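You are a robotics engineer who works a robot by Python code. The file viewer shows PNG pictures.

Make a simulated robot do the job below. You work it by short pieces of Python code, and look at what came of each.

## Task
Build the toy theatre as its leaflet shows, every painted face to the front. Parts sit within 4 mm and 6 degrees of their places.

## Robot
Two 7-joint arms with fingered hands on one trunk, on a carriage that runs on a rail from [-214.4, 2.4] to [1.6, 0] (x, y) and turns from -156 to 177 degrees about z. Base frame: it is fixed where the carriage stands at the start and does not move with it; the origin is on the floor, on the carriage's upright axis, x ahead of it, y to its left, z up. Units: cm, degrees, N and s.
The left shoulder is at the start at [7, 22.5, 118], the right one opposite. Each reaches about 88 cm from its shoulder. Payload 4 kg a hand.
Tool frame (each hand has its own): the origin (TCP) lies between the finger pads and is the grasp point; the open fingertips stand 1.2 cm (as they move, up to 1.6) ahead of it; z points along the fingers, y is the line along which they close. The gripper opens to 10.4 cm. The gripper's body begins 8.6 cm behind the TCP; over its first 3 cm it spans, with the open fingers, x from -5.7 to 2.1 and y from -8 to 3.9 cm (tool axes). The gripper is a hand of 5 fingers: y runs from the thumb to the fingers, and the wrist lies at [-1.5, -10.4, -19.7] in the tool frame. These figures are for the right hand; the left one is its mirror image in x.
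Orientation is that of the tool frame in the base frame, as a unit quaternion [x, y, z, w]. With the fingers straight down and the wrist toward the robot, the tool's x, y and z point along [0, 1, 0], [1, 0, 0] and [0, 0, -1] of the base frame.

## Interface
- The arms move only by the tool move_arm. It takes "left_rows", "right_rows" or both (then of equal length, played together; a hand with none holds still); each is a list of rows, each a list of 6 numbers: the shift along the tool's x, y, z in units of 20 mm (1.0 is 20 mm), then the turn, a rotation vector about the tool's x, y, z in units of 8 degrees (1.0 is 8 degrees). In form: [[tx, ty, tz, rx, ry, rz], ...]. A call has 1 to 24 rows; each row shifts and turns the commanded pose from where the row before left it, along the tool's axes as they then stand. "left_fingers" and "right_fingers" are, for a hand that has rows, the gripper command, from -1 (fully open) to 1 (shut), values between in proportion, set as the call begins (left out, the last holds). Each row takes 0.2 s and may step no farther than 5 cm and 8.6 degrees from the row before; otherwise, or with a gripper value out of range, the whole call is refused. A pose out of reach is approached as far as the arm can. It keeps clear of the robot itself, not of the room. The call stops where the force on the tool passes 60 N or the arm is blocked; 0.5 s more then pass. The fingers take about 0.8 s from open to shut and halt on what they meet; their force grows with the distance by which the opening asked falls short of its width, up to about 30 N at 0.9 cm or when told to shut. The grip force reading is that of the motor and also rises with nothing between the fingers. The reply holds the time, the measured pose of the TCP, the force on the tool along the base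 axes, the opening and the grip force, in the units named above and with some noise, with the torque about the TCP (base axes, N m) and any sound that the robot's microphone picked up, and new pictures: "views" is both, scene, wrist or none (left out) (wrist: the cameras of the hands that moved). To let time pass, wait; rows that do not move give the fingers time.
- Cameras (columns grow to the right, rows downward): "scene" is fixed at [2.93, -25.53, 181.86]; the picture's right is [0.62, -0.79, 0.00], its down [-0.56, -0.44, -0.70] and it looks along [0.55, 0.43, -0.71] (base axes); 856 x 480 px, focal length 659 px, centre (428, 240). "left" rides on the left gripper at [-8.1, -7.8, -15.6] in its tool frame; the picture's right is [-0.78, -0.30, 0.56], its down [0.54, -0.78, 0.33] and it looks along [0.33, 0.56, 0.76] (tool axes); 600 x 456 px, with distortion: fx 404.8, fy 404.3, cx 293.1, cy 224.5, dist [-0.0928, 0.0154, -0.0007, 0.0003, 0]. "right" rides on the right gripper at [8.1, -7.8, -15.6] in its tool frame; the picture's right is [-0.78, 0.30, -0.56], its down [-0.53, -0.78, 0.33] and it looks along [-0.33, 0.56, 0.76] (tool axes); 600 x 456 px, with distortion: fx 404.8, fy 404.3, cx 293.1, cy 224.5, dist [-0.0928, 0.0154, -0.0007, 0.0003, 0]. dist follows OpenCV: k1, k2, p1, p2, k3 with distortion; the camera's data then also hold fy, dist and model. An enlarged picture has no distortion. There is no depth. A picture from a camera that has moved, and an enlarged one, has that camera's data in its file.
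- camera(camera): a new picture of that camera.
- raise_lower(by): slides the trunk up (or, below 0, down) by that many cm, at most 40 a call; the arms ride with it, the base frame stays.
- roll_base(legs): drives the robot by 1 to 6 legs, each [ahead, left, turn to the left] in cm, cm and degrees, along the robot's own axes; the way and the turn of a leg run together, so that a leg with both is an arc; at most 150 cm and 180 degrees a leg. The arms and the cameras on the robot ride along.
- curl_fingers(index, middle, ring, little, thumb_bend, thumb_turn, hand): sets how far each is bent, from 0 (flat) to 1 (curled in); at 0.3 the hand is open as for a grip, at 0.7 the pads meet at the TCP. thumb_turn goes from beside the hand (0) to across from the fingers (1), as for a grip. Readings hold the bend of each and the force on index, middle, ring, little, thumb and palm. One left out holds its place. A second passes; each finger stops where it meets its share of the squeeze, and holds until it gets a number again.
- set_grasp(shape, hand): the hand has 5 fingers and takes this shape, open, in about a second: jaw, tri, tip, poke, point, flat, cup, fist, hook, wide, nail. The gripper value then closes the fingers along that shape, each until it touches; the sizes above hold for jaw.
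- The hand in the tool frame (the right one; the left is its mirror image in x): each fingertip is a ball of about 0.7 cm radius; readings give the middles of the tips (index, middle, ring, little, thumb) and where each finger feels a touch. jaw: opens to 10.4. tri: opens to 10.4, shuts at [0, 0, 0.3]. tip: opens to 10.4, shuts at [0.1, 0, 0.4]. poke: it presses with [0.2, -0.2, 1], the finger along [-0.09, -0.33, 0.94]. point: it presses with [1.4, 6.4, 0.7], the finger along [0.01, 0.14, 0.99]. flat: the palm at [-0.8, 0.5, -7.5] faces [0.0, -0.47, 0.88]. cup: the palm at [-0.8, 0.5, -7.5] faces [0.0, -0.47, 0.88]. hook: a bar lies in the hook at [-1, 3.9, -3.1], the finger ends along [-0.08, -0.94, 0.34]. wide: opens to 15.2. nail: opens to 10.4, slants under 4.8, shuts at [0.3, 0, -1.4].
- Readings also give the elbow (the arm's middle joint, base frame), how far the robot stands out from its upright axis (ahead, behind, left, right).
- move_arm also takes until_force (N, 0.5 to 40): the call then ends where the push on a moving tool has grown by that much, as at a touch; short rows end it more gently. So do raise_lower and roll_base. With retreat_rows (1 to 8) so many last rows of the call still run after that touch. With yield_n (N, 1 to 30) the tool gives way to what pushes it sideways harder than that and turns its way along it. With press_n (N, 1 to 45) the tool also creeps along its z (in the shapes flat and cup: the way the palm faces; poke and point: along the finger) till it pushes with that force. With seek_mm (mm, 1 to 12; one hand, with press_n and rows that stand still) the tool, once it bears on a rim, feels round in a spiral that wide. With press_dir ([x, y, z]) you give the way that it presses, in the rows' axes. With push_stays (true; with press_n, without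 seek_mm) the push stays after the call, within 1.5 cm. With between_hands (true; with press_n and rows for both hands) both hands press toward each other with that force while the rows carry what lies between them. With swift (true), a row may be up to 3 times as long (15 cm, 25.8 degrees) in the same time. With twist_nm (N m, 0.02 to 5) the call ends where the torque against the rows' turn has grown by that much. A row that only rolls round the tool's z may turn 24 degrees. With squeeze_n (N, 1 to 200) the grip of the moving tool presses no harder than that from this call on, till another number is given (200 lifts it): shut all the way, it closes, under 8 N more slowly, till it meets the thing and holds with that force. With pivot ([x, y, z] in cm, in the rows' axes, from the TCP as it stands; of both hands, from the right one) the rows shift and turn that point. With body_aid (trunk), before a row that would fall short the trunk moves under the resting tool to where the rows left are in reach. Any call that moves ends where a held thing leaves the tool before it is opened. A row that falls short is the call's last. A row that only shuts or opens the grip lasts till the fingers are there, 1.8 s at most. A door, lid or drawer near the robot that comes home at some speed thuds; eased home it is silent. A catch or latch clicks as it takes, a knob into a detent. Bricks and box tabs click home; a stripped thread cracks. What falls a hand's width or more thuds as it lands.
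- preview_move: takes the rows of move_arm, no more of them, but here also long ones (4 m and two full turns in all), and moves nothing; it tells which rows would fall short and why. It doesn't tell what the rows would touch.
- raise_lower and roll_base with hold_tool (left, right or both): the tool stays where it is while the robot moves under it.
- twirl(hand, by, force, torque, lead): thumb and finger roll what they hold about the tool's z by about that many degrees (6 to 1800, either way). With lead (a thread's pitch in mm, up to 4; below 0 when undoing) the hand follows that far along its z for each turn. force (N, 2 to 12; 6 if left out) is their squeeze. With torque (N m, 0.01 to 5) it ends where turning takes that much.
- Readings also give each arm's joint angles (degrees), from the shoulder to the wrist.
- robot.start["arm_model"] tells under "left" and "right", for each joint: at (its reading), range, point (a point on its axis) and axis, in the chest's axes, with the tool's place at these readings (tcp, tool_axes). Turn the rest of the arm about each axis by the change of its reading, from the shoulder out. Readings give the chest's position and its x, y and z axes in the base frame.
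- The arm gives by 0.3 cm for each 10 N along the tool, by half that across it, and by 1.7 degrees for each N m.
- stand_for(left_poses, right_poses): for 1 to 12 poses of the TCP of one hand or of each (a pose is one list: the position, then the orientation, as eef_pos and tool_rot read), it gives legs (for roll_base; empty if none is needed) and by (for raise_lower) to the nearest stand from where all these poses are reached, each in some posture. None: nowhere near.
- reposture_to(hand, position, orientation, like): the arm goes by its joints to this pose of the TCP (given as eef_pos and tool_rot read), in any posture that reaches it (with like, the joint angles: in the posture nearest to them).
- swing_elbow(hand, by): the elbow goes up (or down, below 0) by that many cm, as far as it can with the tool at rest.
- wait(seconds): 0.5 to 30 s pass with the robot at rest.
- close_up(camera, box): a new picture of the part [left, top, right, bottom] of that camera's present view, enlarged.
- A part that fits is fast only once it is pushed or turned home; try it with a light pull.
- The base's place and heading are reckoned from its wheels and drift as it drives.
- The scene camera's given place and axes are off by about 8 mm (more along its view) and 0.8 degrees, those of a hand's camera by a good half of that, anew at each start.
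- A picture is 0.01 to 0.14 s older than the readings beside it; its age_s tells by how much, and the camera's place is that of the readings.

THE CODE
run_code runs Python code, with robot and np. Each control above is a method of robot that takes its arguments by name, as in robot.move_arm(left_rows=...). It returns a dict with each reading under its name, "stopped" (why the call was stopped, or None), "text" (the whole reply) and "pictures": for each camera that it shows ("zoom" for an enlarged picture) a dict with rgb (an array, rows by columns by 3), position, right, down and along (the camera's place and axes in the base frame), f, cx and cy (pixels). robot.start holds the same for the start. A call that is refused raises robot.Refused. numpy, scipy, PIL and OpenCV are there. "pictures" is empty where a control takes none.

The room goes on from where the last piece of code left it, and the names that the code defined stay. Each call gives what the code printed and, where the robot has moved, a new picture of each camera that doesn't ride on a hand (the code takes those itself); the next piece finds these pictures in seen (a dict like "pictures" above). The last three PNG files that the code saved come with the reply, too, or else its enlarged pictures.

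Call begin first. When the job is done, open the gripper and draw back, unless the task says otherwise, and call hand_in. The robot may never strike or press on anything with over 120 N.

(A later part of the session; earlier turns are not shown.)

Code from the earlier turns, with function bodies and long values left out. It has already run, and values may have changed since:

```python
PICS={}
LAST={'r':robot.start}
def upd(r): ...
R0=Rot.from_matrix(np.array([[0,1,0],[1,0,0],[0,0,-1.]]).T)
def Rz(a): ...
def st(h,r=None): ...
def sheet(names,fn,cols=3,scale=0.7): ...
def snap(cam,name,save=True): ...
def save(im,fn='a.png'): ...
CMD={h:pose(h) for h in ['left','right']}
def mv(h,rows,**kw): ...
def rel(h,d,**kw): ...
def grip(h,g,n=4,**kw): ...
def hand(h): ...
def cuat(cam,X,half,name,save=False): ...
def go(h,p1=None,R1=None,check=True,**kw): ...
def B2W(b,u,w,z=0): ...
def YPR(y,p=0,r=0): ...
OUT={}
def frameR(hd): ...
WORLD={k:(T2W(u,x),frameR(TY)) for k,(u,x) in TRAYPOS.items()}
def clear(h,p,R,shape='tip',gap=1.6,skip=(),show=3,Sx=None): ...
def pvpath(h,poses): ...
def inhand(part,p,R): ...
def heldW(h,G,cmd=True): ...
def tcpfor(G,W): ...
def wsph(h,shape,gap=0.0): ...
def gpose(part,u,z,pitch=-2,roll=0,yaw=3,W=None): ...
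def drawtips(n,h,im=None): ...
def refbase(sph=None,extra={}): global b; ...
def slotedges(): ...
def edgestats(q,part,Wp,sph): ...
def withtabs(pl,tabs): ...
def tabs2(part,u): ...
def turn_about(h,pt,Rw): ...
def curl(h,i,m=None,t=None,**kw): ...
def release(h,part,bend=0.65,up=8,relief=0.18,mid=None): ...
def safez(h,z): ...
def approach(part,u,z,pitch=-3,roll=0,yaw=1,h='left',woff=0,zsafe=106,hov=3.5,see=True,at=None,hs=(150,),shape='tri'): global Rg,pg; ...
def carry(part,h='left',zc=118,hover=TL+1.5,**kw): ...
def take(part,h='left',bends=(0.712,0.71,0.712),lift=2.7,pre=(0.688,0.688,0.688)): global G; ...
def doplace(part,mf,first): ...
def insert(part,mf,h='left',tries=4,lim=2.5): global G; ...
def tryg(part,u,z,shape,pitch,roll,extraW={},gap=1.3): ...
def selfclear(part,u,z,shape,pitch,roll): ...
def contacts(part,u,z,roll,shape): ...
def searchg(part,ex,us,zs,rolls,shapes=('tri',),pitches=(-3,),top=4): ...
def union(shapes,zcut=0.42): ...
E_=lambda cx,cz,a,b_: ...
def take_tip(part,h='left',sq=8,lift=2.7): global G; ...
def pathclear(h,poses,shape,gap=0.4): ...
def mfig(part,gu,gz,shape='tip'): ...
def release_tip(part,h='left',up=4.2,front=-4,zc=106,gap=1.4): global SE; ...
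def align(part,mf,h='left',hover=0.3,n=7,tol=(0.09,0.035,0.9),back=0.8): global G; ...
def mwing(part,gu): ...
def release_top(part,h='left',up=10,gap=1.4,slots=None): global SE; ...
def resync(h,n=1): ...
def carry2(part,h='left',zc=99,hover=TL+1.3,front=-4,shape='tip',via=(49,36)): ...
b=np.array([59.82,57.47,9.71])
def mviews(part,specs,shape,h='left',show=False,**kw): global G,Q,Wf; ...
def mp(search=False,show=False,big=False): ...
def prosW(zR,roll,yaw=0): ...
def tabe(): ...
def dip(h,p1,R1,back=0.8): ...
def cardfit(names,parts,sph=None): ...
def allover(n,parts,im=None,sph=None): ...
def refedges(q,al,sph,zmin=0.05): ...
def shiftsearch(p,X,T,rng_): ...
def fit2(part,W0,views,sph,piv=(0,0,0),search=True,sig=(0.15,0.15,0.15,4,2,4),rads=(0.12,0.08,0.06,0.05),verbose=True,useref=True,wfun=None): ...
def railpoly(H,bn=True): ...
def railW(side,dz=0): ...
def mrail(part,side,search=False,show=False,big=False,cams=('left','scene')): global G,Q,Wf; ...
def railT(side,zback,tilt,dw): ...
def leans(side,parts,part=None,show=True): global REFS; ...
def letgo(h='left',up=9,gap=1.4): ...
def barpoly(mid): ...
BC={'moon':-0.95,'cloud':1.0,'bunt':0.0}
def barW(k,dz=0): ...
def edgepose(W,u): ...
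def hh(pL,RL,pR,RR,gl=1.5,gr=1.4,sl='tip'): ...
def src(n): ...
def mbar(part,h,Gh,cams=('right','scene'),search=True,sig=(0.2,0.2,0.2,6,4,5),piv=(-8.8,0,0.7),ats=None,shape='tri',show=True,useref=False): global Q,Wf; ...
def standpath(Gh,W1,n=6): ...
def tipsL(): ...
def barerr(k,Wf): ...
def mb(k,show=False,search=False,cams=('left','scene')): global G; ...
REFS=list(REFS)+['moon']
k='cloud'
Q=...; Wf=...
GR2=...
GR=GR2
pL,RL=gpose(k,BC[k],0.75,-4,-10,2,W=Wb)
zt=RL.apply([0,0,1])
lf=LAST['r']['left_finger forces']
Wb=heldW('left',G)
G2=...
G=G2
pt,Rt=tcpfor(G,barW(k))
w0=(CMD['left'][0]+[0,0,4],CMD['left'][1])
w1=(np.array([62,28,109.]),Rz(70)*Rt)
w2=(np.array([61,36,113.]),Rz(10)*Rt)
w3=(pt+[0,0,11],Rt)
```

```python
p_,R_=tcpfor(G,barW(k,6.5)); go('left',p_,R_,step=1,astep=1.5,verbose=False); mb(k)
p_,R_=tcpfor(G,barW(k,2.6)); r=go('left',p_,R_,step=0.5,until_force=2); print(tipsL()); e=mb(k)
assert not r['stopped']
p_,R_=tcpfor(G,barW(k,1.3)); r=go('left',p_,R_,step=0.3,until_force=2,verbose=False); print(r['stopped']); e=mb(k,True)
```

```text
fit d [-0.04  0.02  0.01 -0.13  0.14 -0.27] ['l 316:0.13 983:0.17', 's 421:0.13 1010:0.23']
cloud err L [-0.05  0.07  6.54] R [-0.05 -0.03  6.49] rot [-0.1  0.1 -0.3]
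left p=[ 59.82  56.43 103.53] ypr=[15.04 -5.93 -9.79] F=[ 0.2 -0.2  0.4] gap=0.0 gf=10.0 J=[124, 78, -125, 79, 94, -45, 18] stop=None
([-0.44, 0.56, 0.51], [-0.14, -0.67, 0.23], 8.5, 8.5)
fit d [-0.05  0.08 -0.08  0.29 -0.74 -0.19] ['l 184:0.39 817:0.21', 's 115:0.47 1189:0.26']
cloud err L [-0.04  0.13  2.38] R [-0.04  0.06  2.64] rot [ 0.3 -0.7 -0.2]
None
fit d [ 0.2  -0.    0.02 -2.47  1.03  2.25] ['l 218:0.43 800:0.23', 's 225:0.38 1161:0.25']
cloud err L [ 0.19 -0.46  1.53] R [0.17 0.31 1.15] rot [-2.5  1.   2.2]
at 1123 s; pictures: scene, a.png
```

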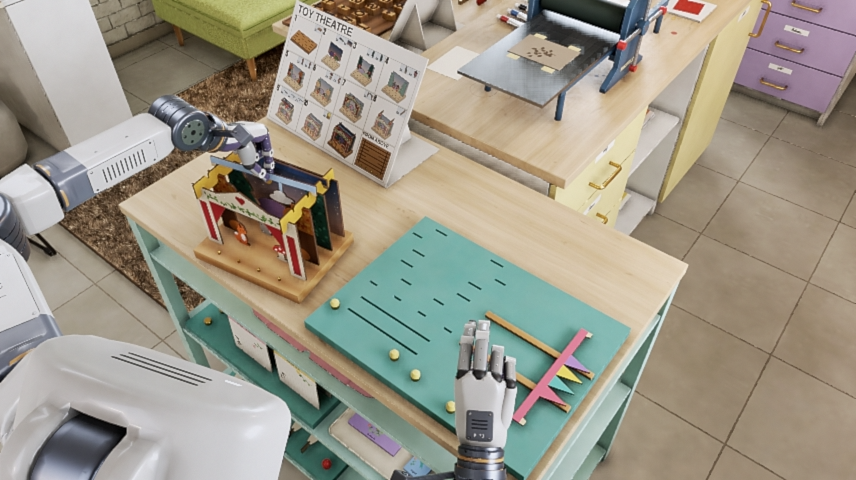

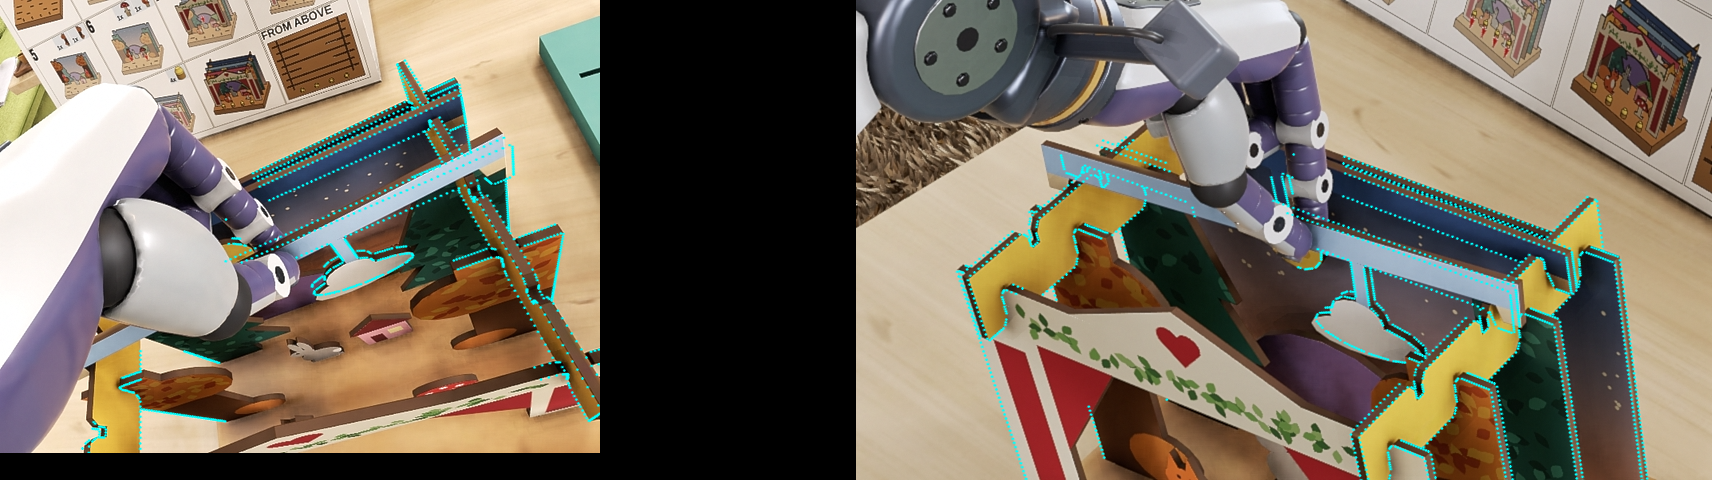

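```python
upd(robot.wait(seconds=1)); print(tipsL())
G=mbar(k,'left',G,cams=('left','scene'),ats={'left':((2,0,0),260)},search=True,sig=(0.2,0.2,0.2,4,2,4),piv=(BC[k],0,0.75),useref=True); barerr(k,Wf)
```

```text
([-0.17, 0.6, 0.45], [-0.06, -0.82, 0.14], 9.1, 9.2)
fit d [-0.03 -0.16 -0.04 -1.63 -0.6   3.33] ['l 315:0.10 807:0.23', 's 414:0.13 1179:0.24']
cloud err L [ 0.22 -1.29  1.42] R [0.13 0.66 1.19] rot [-4.1  0.5  5.6]
at 1124 s; pictures: scene, a.png
```

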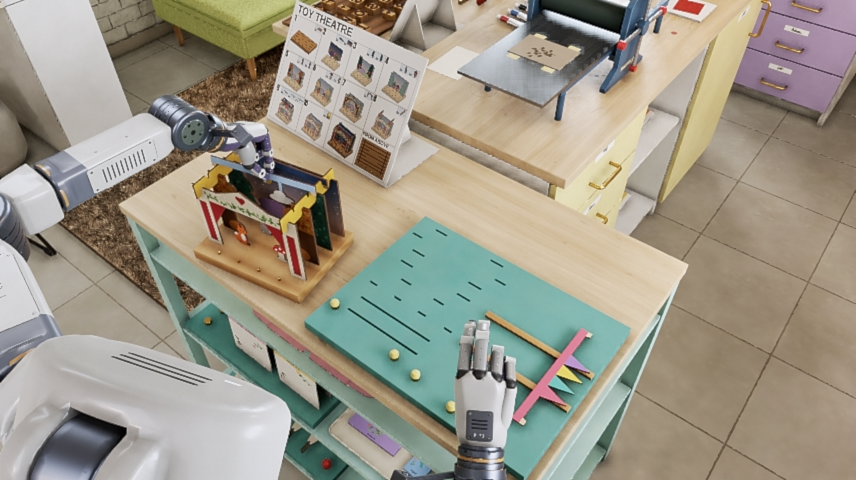

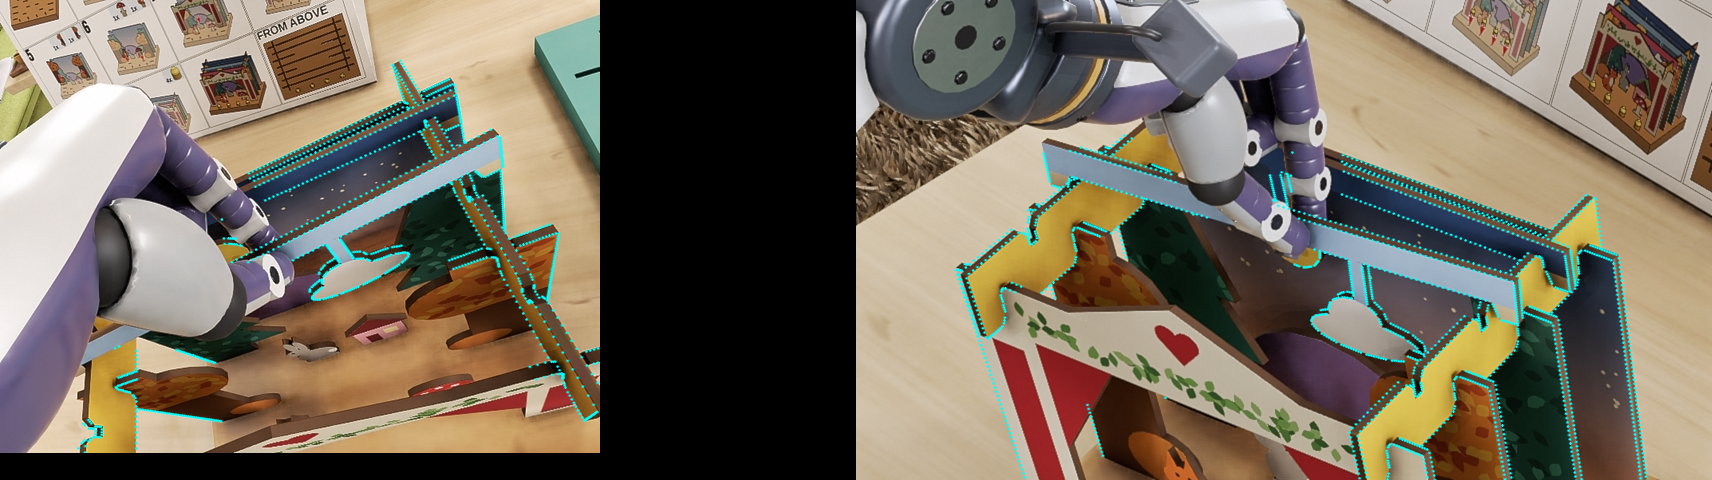

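```python
rel('left',[0,0,0.5],step=0.3,verbose=False)
p_,R_=tcpfor(G,barW(k,1.8)); r=go('left',p_,R_,step=0.3,astep=1.2,until_force=2,verbose=False); print(r['stopped'],tipsL()); e=mb(k,False,True)
p_,R_=tcpfor(G,barW(k,1.25)); r=go('left',p_,R_,step=0.2,astep=0.7,until_force=2,verbose=False); print(r['stopped'],tipsL()); e=mb(k,True,True)
```

```text
None ([-0.17, 0.6, 0.45], [-0.06, -0.82, 0.14], 9.3, 9.3)
fit d [-0.09  0.08  0.03 -0.03  0.46 -1.37] ['l 303:0.08 709:0.18', 's 342:0.13 1196:0.26']
cloud err L [-0.09  0.34  1.92] R [-0.1  -0.14  1.75] rot [-0.   0.5 -1.4]
None ([-0.3, 0.51, 0.37], [-0.05, -0.76, 0.21], 8.9, 9.0)
fit d [-0.13 -0.05 -0.18 -0.77 -1.22 -5.76] ['l 213:0.59 705:0.20', 's 208:0.36 1117:0.23']
cloud err L [-0.06  1.05  0.83] R [-0.17 -0.96  1.27] rot [-0.8 -1.2 -5.8]
at 1127 s; pictures: scene, a.png
```

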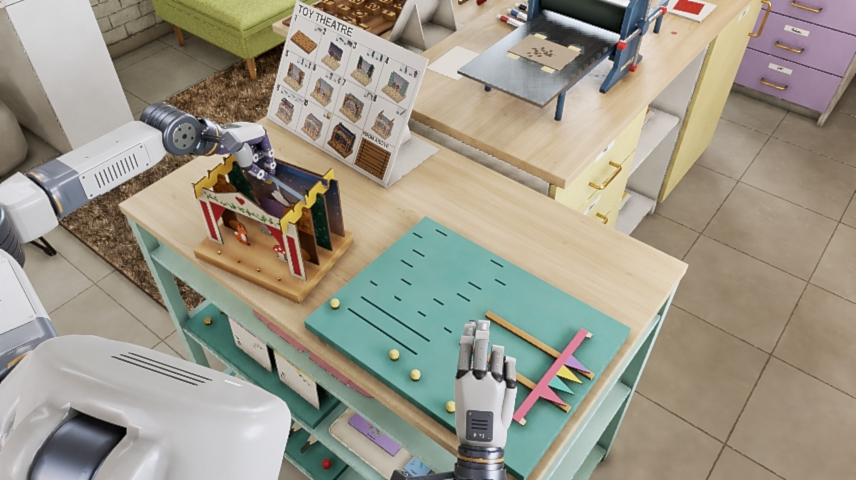

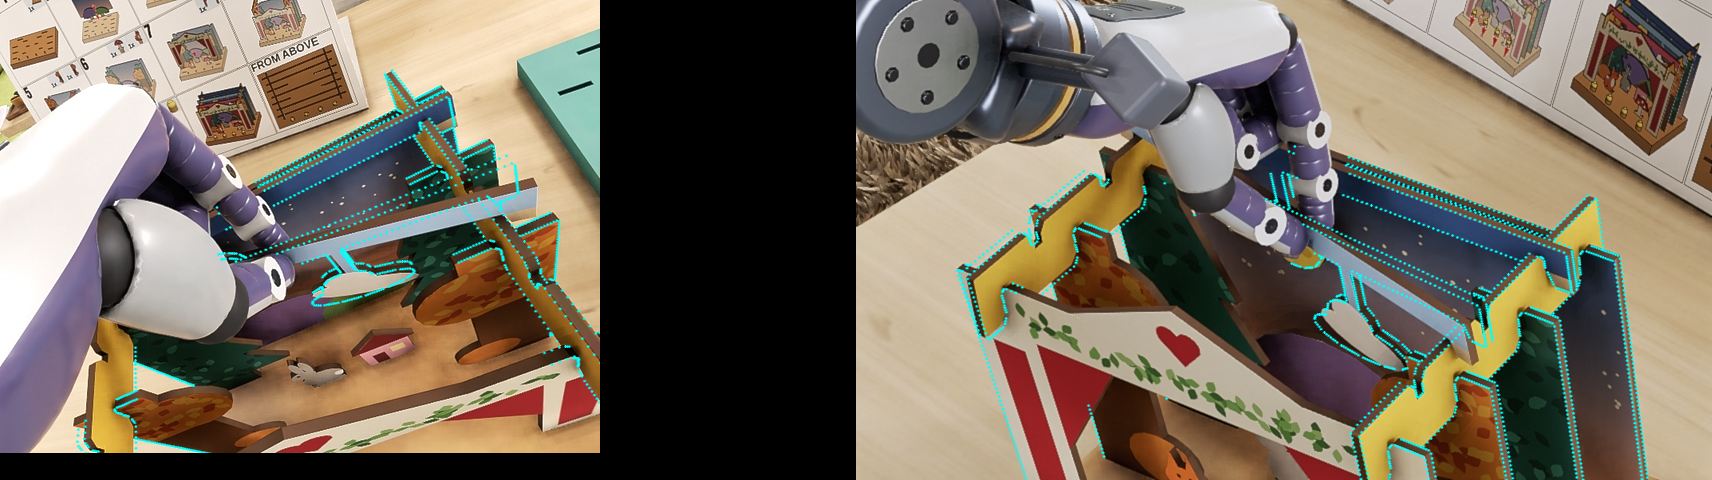

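```python
r=rel('left',[0,0,3.0],step=0.4,until_force=2.5); print(tipsL())
G=mbar(k,'left',G,cams=('left','scene'),ats={'left':((2,0,0),260)},search=True,sig=(0.2,0.2,0.2,4,2,5),piv=(BC[k],0,0.75),useref=True); barerr(k,Wf)
for i in range(6):
    upd(robot.wait(seconds=0.5)); print(tipsL(),LAST['r']['left_finger_gap'])
```

```text
left p=[ 59.97  56.51 105.2 ] ypr=[ 11.15  -9.93 -10.63] F=[ 0.  -0.4 -0.4] gap=0.19 gf=10.5 J=[122, 80, -121, 80, 97, -44, 11] stop=None
([-0.3, 0.51, 0.37], [-0.08, -0.76, 0.21], 9.1, 9.2)
fit d [ 0.29  0.05  0.15  3.76 -0.38 -5.24] ['l 323:0.09 769:0.23', 's 332:0.10 1092:0.23']
cloud err L [0.39 2.12 3.94] R [ 0.02 -1.7   4.47] rot [  3.   -1.8 -11. ]
([-0.3, 0.51, 0.37], [-0.08, -0.76, 0.21], 9.0, 9.1) 0.19
([-0.3, 0.51, 0.37], [-0.08, -0.76, 0.21], 9.1, 9.1) 0.19
([-0.3, 0.51, 0.37], [-0.08, -0.76, 0.21], 9.1, 9.2) 0.19
([-0.3, 0.51, 0.37], [-0.22, -0.76, 0.33], 9.4, 9.3) 0.12
([-0.3, 0.51, 0.37], [-0.22, -0.76, 0.33], 9.4, 9.3) 0.11
([-0.3, 0.51, 0.37], [-0.22, -0.76, 0.33], 9.3, 9.2) 0.11
at 1133 s; pictures: scene, a.png
```

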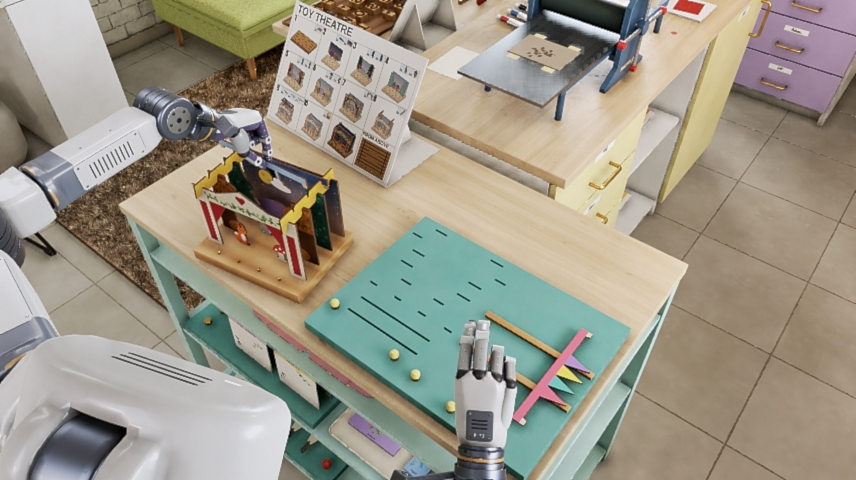

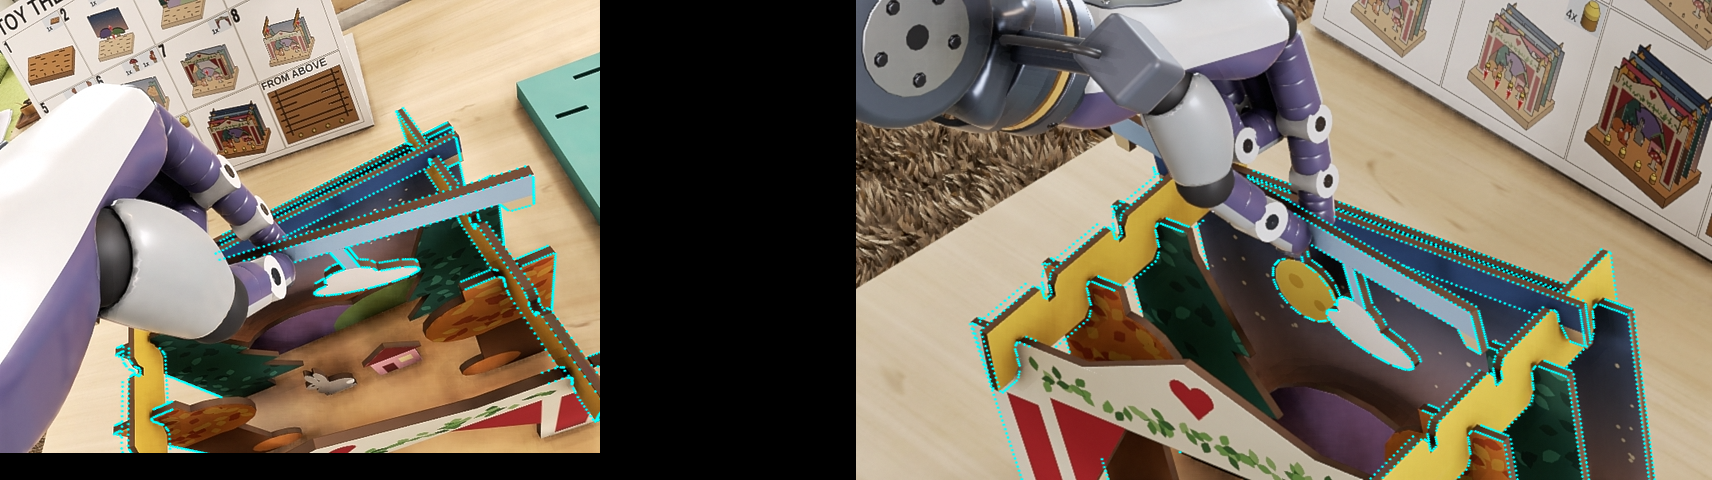

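```python
print(REFS,[kk for kk in WORLD])
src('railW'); print(np.array(OUT['rail']).round(2).tolist() if 'rail' in OUT else list(OUT))
print('pros',np.array(OUT['pros']).round(2).tolist())
X=B2W(b,-10,-2,14)
cuat('scene',X,45,'v1'); cuat('left',X,130,'v0'); cuat('scene',B2W(b,0,0,10),85,'v2'); snap('left','v3',False)
sph=wsph('left','tip',0.2)
sheet([allover(n,REFS,sph=sph) for n in ['v0','v1']]+[PICS['v0']['rgb'],PICS['v1']['rgb']],'a.png',2,1)
```

```text
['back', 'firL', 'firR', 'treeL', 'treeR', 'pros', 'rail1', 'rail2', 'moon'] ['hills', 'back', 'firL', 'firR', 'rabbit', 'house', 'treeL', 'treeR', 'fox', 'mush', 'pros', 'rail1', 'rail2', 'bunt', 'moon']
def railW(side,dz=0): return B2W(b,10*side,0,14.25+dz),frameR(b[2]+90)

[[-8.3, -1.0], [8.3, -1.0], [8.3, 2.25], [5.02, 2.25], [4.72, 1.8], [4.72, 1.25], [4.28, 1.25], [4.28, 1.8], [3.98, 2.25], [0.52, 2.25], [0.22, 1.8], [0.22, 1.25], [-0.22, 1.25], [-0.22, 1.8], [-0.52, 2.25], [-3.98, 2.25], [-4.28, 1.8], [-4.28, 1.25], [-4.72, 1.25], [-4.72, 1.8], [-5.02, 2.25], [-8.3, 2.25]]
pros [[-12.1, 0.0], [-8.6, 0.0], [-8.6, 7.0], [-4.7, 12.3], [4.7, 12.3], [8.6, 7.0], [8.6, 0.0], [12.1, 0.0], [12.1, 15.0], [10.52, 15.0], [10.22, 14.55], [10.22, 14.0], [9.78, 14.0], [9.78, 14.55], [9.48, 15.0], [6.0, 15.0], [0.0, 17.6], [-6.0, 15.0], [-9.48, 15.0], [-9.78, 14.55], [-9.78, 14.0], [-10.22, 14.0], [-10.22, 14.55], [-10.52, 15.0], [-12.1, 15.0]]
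at 1133 s; pictures: a.png
```

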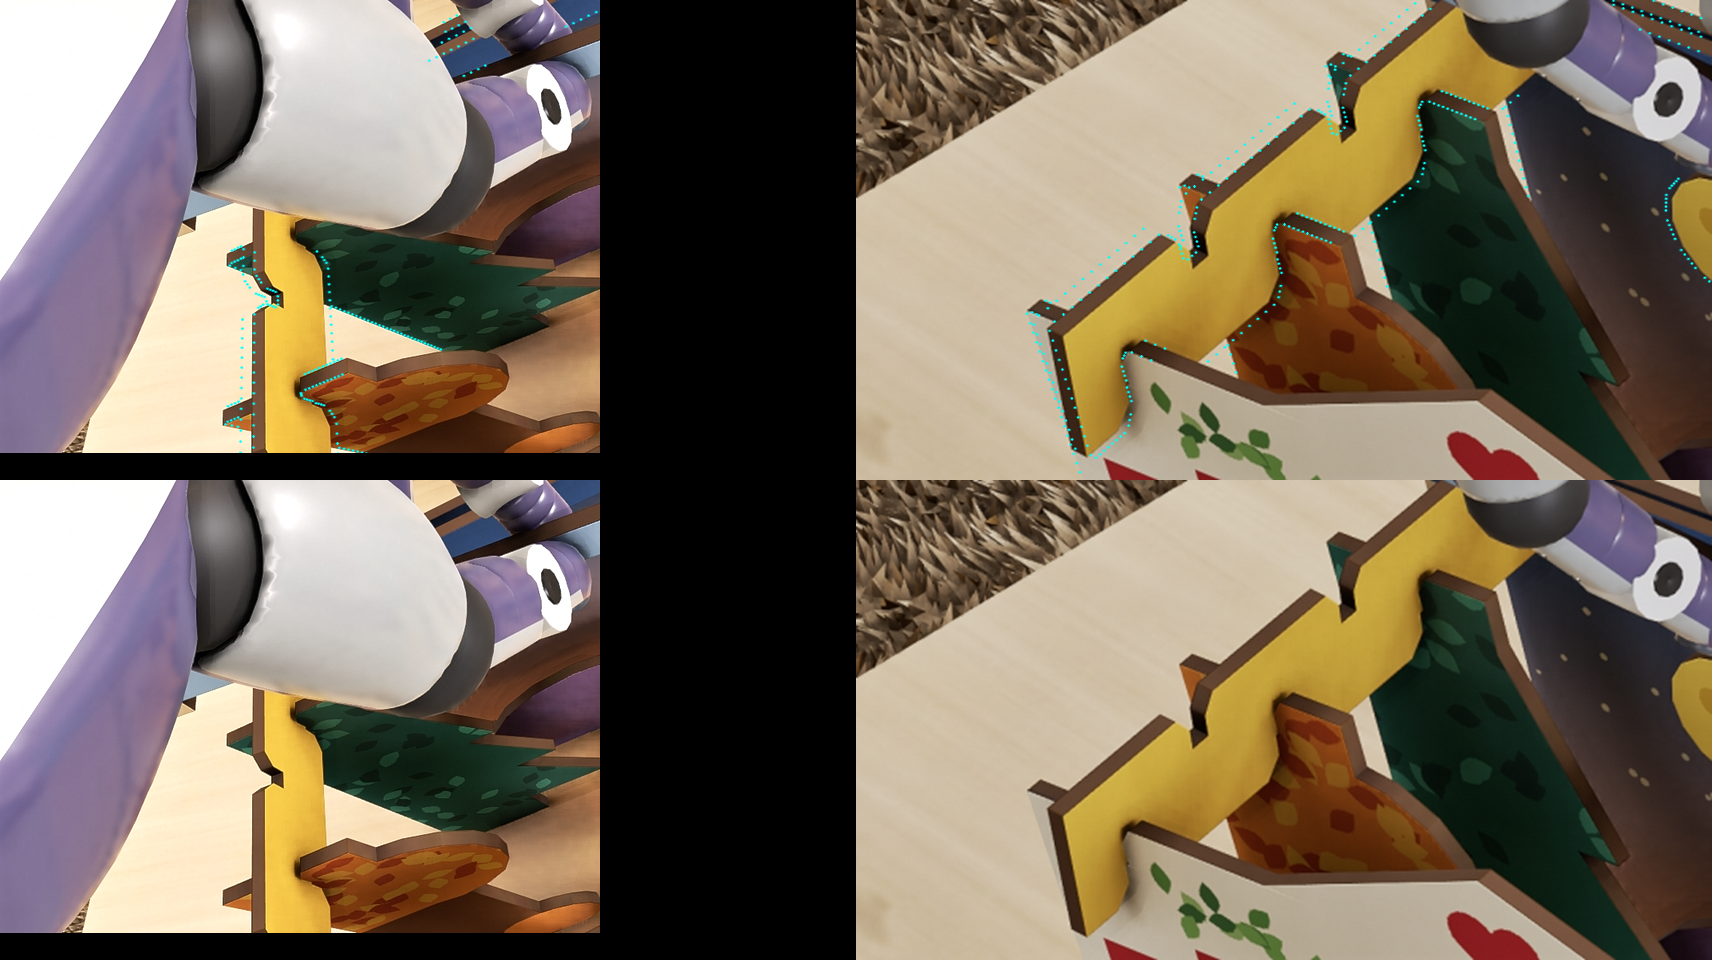

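```python
def mpart(part,Wn,views,sph,sig=(0.1,0.15,0.1,5,0.5,0.5),piv=(0,0,0),search=True,show=True):
    global REFS,Q
    old=REFS; REFS=[r_ for r_ in old if r_!=part]
    try: Wf,Q=fit2(part,Wn,views,sph,piv=piv,search=search,sig=sig,verbose=True)
    finally: REFS=old
    d=frameR(b[2]).inv().apply(Wf[0]-Wn[0]); rv=np.degrees(frameR(b[2]).inv().apply((Wf[1]*Wn[1].inv()).as_rotvec()))
    print(part,'d(u,w,z)',d.round(2),'rot about(u,w,z)',rv.round(1))
    if show:
        Wo=WORLD[part]; WORLD[part]=Wf; sheet([allover(q,REFS,sph=sph) for q in Q],'a.png',2,1); WORLD[part]=Wo
    return Wf
Wr1=mpart('rail1',railW(-1),['v0','v1'],sph); WORLD['rail1']=Wr1
```

```text
fit d [ 0.02  0.06 -0.04  9.12 -0.15 -0.01] ['l 85:0.10 122:0.07', 's 200:0.09 184:0.10']
rail1 d(u,w,z) [-0.06  0.02 -0.04] rot about(u,w,z) [ 0.2  9.1 -0. ]
at 1133 s; pictures: a.png
```

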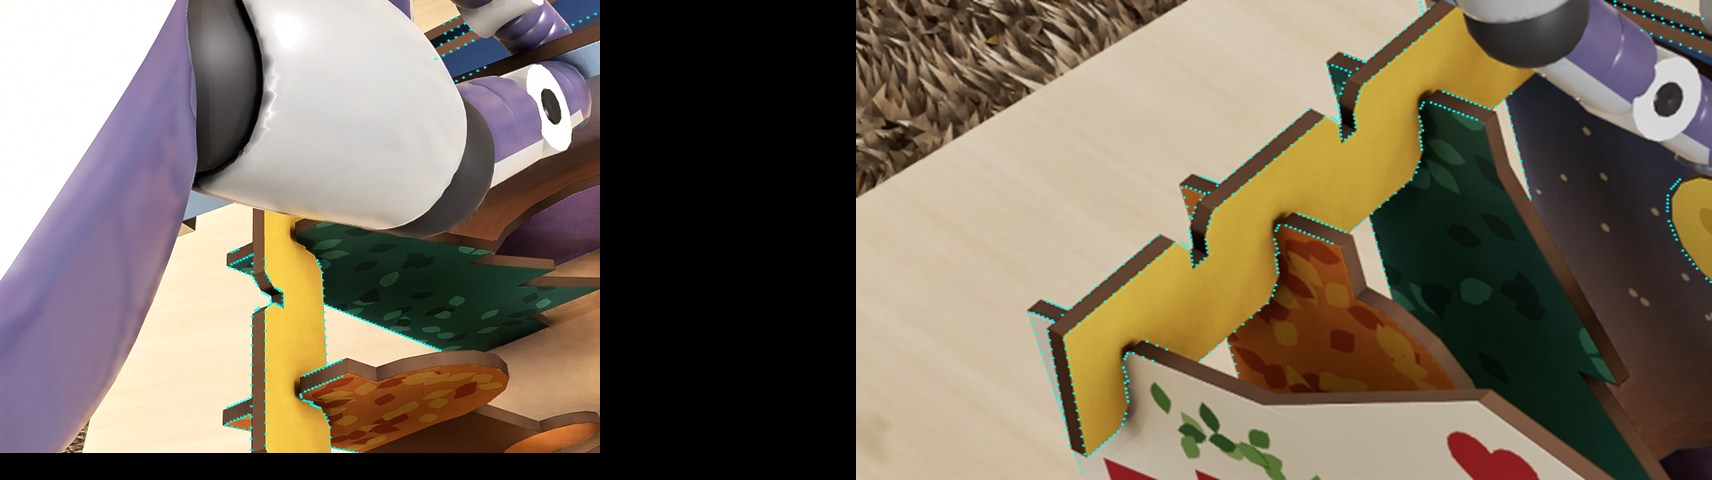

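```python
import time
def mq(k,search=True,yawsig=4):
    "quick: own camera + scene, no picture"
    global G
    t=time.time()
    G=mbar(k,'left',G,cams=('left','scene'),ats={'left':((2,0,0),260)},search=search,sig=(0.15,0.15,0.15,2.5,1.2,yawsig),piv=(BC[k],0,0.75),useref=True,show=False)
    save(np.zeros((8,8,3),np.uint8)); e=barerr(k,Wf); print('   t',round(time.time()-t,1),'clock',LAST['r']['time'] if 'time' in LAST['r'] else '',tipsL()); return e
mv('left',[[0]*6]*3,squeeze_n=6); print(tipsL()); mq(k)
p_,R_=tcpfor(G,barW(k,4)); go('left',p_,R_,step=0.4,astep=2,verbose=False)
for i in range(6):
    upd(robot.wait(seconds=1)); mq(k)
```

```text
([-0.09, 0.6, 0.5], [-0.22, -0.76, 0.33], 5.4, 5.5)
fit d [-0.02  0.29 -0.13  2.2  -0.2   8.65] ['l 199:0.53 793:0.14', 's 182:0.42 1090:0.22']
cloud err L [0.25 0.8  3.67] R [ 0.22 -0.04  4.49] rot [ 5.  -2.5 -2.3]
   t 8.9 clock  ([-0.09, 0.6, 0.5], [-0.22, -0.76, 0.33], 5.4, 5.5)
fit d [-0.18 -0.31  0.09 -2.11  1.87 -0.34] ['l 314:0.10 961:0.18', 's 424:0.12 1163:0.21']
cloud err L [-0.2  -0.27  4.45] R [-0.21 -0.4   3.8 ] rot [-2.1  1.9 -0.3]
   t 7.7 clock  ([-0.09, 0.6, 0.5], [-0.01, -0.82, 0.2], 5.3, 5.4)
fit d [-0.01 -0.01 -0.   -0.01 -0.01 -0.  ] ['l 314:0.12 953:0.19', 's 424:0.12 1164:0.21']
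cloud err L [-0.21 -0.27  4.45] R [-0.22 -0.4   3.8 ] rot [-2.1  1.9 -0.3]
   t 8.9 clock  ([-0.09, 0.6, 0.5], [-0.01, -0.82, 0.2], 5.3, 5.2)
fit d [-0.    0.   -0.   -0.01  0.   -0.  ] ['l 314:0.11 954:0.19', 's 423:0.12 1167:0.21']
cloud err L [-0.21 -0.27  4.44] R [-0.22 -0.4   3.79] rot [-2.1  1.9 -0.3]
   t 8.8 clock  ([-0.09, 0.6, 0.5], [-0.01, -0.82, 0.2], 5.3, 5.3)
fit d [ 0.   -0.    0.    0.01  0.    0.  ] ['l 315:0.11 954:0.19', 's 423:0.12 1168:0.21']
cloud err L [-0.21 -0.27  4.45] R [-0.22 -0.4   3.8 ] rot [-2.1  1.9 -0.3]
   t 8.7 clock  ([-0.09, 0.6, 0.5], [-0.01, -0.82, 0.2], 5.3, 5.2)
fit d [-0.  0. -0. -0. -0. -0.] ['l 314:0.12 951:0.18', 's 423:0.12 1167:0.21']
cloud err L [-0.21 -0.27  4.45] R [-0.22 -0.4   3.8 ] rot [-2.1  1.9 -0.3]
   t 8.3 clock  ([-0.09, 0.6, 0.5], [-0.01, -0.82, 0.2], 5.3, 5.3)
fit d [-0. -0. -0. -0. -0.  0.] ['l 314:0.12 954:0.19', 's 423:0.12 1165:0.21']
cloud err L [-0.21 -0.27  4.44] R [-0.22 -0.4   3.8 ] rot [-2.1  1.9 -0.3]
   t 7.8 clock  ([-0.09, 0.6, 0.5], [-0.01, -0.82, 0.2], 5.3, 5.3)
at 1141 s; pictures: scene, a.png
```

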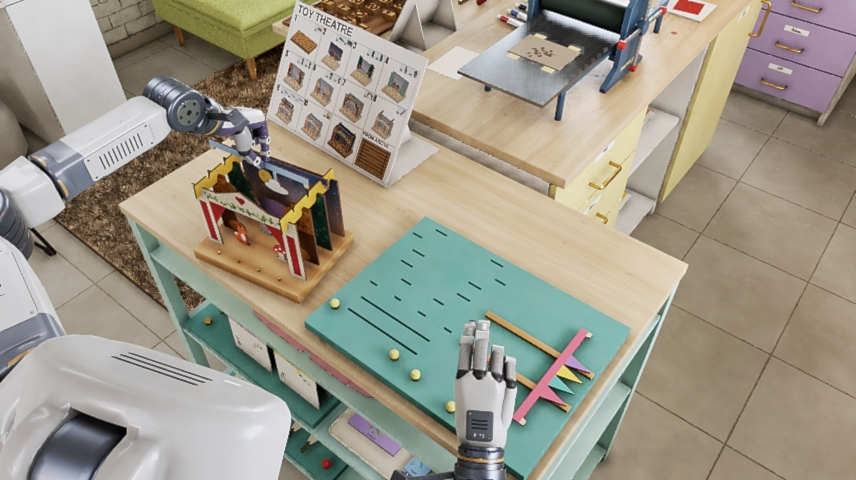

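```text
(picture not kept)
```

```python
def stepdown(k,levels,tol=0.2):
    for dz in levels:
        for tr in range(3):
            p_,R_=tcpfor(G,barW(k,dz)); r=go('left',p_,R_,step=0.3,astep=1.0,until_force=2,verbose=False)
            e=mq(k,yawsig=3); err=max(abs(e[0][1]),abs(e[1][1]),abs(e[0][0]))
            if r['stopped']: print('stopped',r['stopped']); return False
            if err>0.6 and dz<2: print('jump'); return False
            if err<tol: break
        else: return False
    return True
ok=stepdown(k,[3.0,2.1,1.25,0.5]); print(ok); mb(k,True)
```

```text
fit d [ 0.04  0.08  0.04  0.22 -0.18  0.  ] ['l 314:0.10 902:0.17', 's 412:0.13 1187:0.21']
cloud err L [0.04 0.08 3.01] R [0.04 0.08 3.07] rot [ 0.2 -0.2  0. ]
   t 8.4 clock  ([-0.09, 0.6, 0.5], [-0.01, -0.82, 0.2], 5.2, 5.3)
fit d [ 0.04 -0.02 -0.04  0.27 -0.21 -0.08] ['l 315:0.11 830:0.18', 's 404:0.13 1200:0.21']
cloud err L [ 0.05 -0.01  2.02] R [ 0.05 -0.03  2.09] rot [ 0.3 -0.2 -0.1]
   t 8.6 clock  ([-0.09, 0.6, 0.5], [-0.01, -0.82, 0.2], 5.3, 5.3)
fit d [-0.05 -0.06  0.02 -0.06  0.25 -0.11] ['l 314:0.11 829:0.18', 's 396:0.13 1215:0.21']
cloud err L [-0.05 -0.04  1.32] R [-0.05 -0.08  1.23] rot [-0.1  0.2 -0.1]
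   t 7.2 clock  ([-0.09, 0.6, 0.5], [-0.01, -0.82, 0.2], 5.3, 5.3)
fit d [ 0.02 -0.03  0.03 -0.37 -0.21 -0.14] ['l 317:0.11 805:0.18', 's 365:0.13 1240:0.20']
cloud err L [ 0.02 -0.01  0.49] R [ 0.02 -0.06  0.56] rot [-0.4 -0.2 -0.1]
   t 7.4 clock  ([-0.09, 0.6, 0.5], [-0.01, -0.82, 0.2], 5.3, 5.3)
True
fit d [-0.  0.  0. -0. -0. -0.] ['l 317:0.10 803:0.18', 's 365:0.13 1244:0.20']
cloud err L [ 0.02 -0.01  0.49] R [ 0.02 -0.06  0.56] rot [-0.4 -0.2 -0.1]
at 1145 s; pictures: scene, a.png
```

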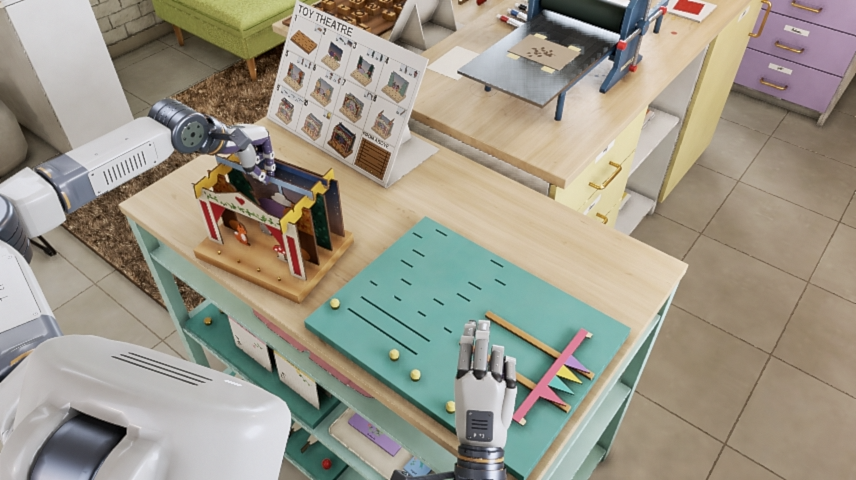

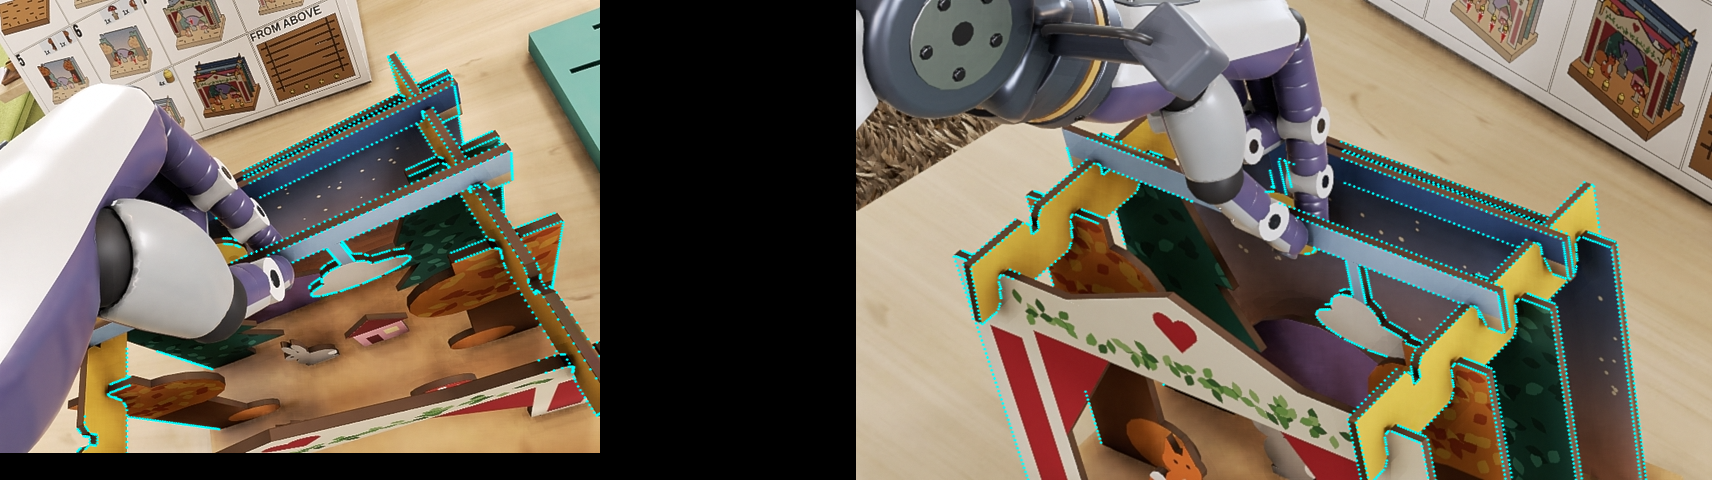

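```python
p_,R_=tcpfor(G,barW(k,-0.35)); r=go('left',p_,R_,step=0.12,until_force=2.5); mq(k,False)
print(clear('left',*CMD['left'],'tip',1.3))
letgo('left',9,1.3)
WORLD[k]=barW(k); REFS=REFS+[k]
sph=wsph('left','tip',1.3)
cuat('left',WORLD[k][0],260,'vleft'); cuat('scene',WORLD[k][0]+[0,0,-3],85,'vscene')
Wf=mpart(k,barW(k),['vleft','vscene'],sph,sig=(0.15,0.15,0.15,3,1,1),search=False); barerr(k,Wf)
```

```text
left p=[ 60.04  56.47 100.99] ypr=[13.92 -6.54 -9.47] F=[-0.1  0.7  0.7] gap=0.12 gf=6.1 J=[117, 79, -122, 80, 93, -42, 17] stop=stopped in row 8 (left hand): the force on the tool changed by as much as was asked; the commanded pose now lies on the row's line, as far along as the tool got
fit d [-0.09  0.04  0.03 -2.96 -0.92 -0.54] ['l 262:0.36 807:0.20', 's 237:0.24 1220:0.23']
cloud err L [-0.06  0.26  0.01] R [-0.06 -0.03  0.33] rot [-3.2 -0.9 -0.9]
   t 7.0 clock  ([-0.09, 0.6, 0.5], [-0.01, -0.82, 0.2], 5.7, 5.6)
([(1.29, 'moon', [-0.3, 2.5, -0.9]), (2.9, 'pros', [0.0, -2.7, -2.9]), (4.15, 'back', [-0.3, 2.5, -0.9])], 99.76)
fit d [ 0.01  0.06 -0.03 -0.05 -0.06 -0.12] ['l 425:0.11 1109:0.25', 's 441:0.10 1523:0.20']
cloud d(u,w,z) [ 0.01  0.06 -0.03] rot about(u,w,z) [-0.1 -0.1 -0.1]
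cloud err L [ 0.01  0.08 -0.04] R [ 0.01  0.04 -0.02] rot [-0.1 -0.1 -0.1]
at 1153 s; pictures: scene, a.png
```

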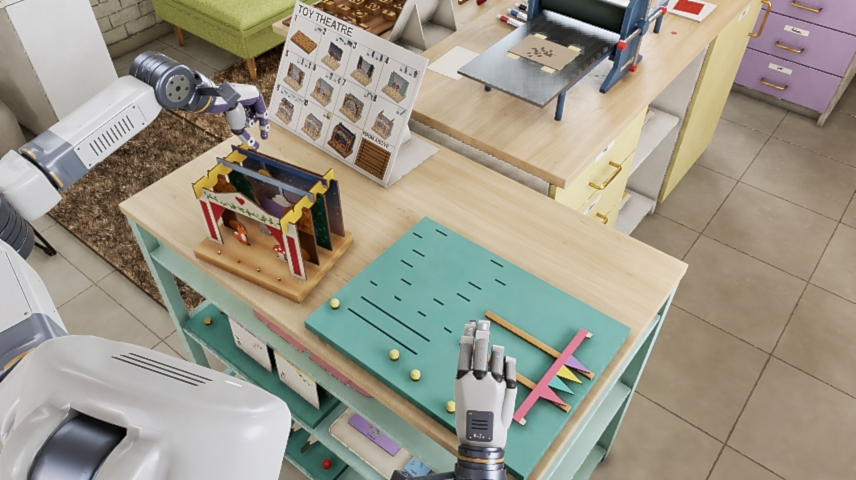

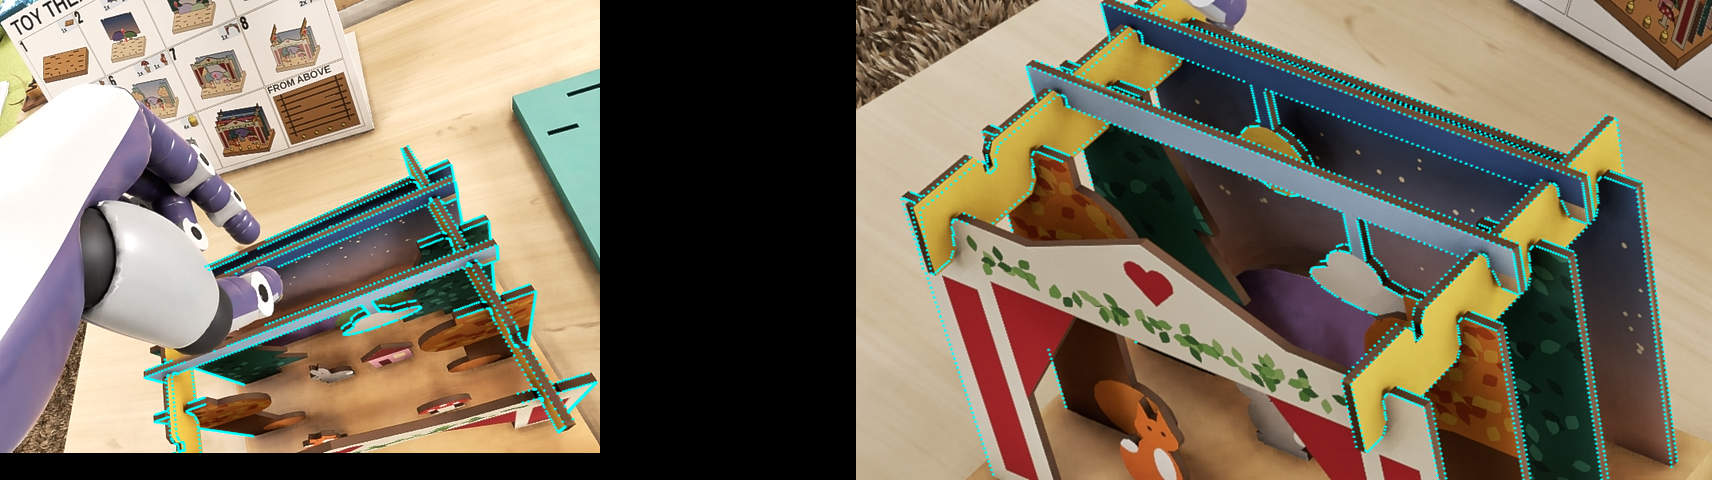

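```python
grip('left',0.3,5); hand('left')
Rp=YPR(b[2],-8,0)
def tipat(u,w,z,R=Rp): return B2W(b,u,w,z)-R.apply([0,0,0.36])
for w0 in [-2.8,-3.2,-3.6]:
    print(w0,clear('left',tipat(-9.1,w0,16.25),Rp,'tip',0.3,skip=('rail1',)))
w0=-3.2
go('left',tipat(-8.2,w0,24),Rp,verbose=False); resync('left')
r=go('left',tipat(-8.2,w0,19),Rp,step=1,verbose=False)
r=go('left',tipat(-8.2,w0,16.25),Rp,step=0.4,until_force=2)
def mr1(show=True):
    X=B2W(b,-10,-2,15); cuat('scene',X,45,'v1'); cuat('left',X,150,'v0'); sph=wsph('left','tip',0.3)
    W_=mpart('rail1',WORLD['rail1'],['v0','v1'],sph,sig=(0.05,0.08,0.05,3,0.3,0.3),show=False); WORLD['rail1']=W_
    Wn=railW(-1); print('   rail1 now d',frameR(b[2]).inv().apply(W_[0]-Wn[0]).round(2),'rot',np.degrees(frameR(b[2]).inv().apply((W_[1]*Wn[1].inv()).as_rotvec())).round(1))
    if show: sheet([drawtips(n,'left',allover(q,REFS,sph=sph)) for n,q in zip(['v0','v1'],Q)],'a.png',2,1)
    else: save(np.zeros((8,8,3),np.uint8))
    return np.degrees(frameR(b[2]).inv().apply((W_[1]*Wn[1].inv()).as_rotvec()))[1]
mr1()
```

```text
left tip gap 0.12 bend [0.68, 0.93, 0.95, 0.96, 0.7, 1.0] tips [[-0.12, 0.99, 0.36], [0.9, -0.39, -4.68], [2.46, -0.71, -5.57], [3.66, -0.81, -6.22], [0.02, -0.95, 0.4]] ff [0.0, 0.1, 0.0, 0.0, 0.0, 0.1] gf 0.1
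-2.8 ([(0.37, 'cloud', [-0.3, 2.1, -0.9]), (0.41, 'treeL', [0.0, 0.8, 0.4]), (2.13, 'pros', [0.0, -1.3, -0.4])], 99.87)
-3.2 ([(0.38, 'treeL', [0.0, 0.8, 0.4]), (0.68, 'cloud', [-0.3, 2.1, -0.9]), (1.81, 'pros', [0.0, -1.3, -0.4])], 99.87)
-3.6 ([(0.47, 'treeL', [0.0, 0.8, 0.4]), (1.02, 'cloud', [-0.3, 2.1, -0.9]), (1.52, 'pros', [0.0, -1.3, -0.4])], 99.87)
left p=[ 55.11  65.08 101.  ] ypr=[ 9.99 -8.24  0.18] F=[ 0.2 -0.4 -0.3] gap=0.12 gf=0.0 J=[114, 86, -114, 76, 92, -45, -1] stop=None
fit d [-0.    0.   -0.02 -7.81  0.06  0.07] ['l 62:0.09 151:0.07', 's 118:0.10 292:0.12']
rail1 d(u,w,z) [-0.01 -0.   -0.02] rot about(u,w,z) [-0.  -7.8  0.1]
   rail1 now d [-0.06  0.02 -0.05] rot [0.1 1.3 0.1]
at 1159 s; pictures: scene, a.png
```

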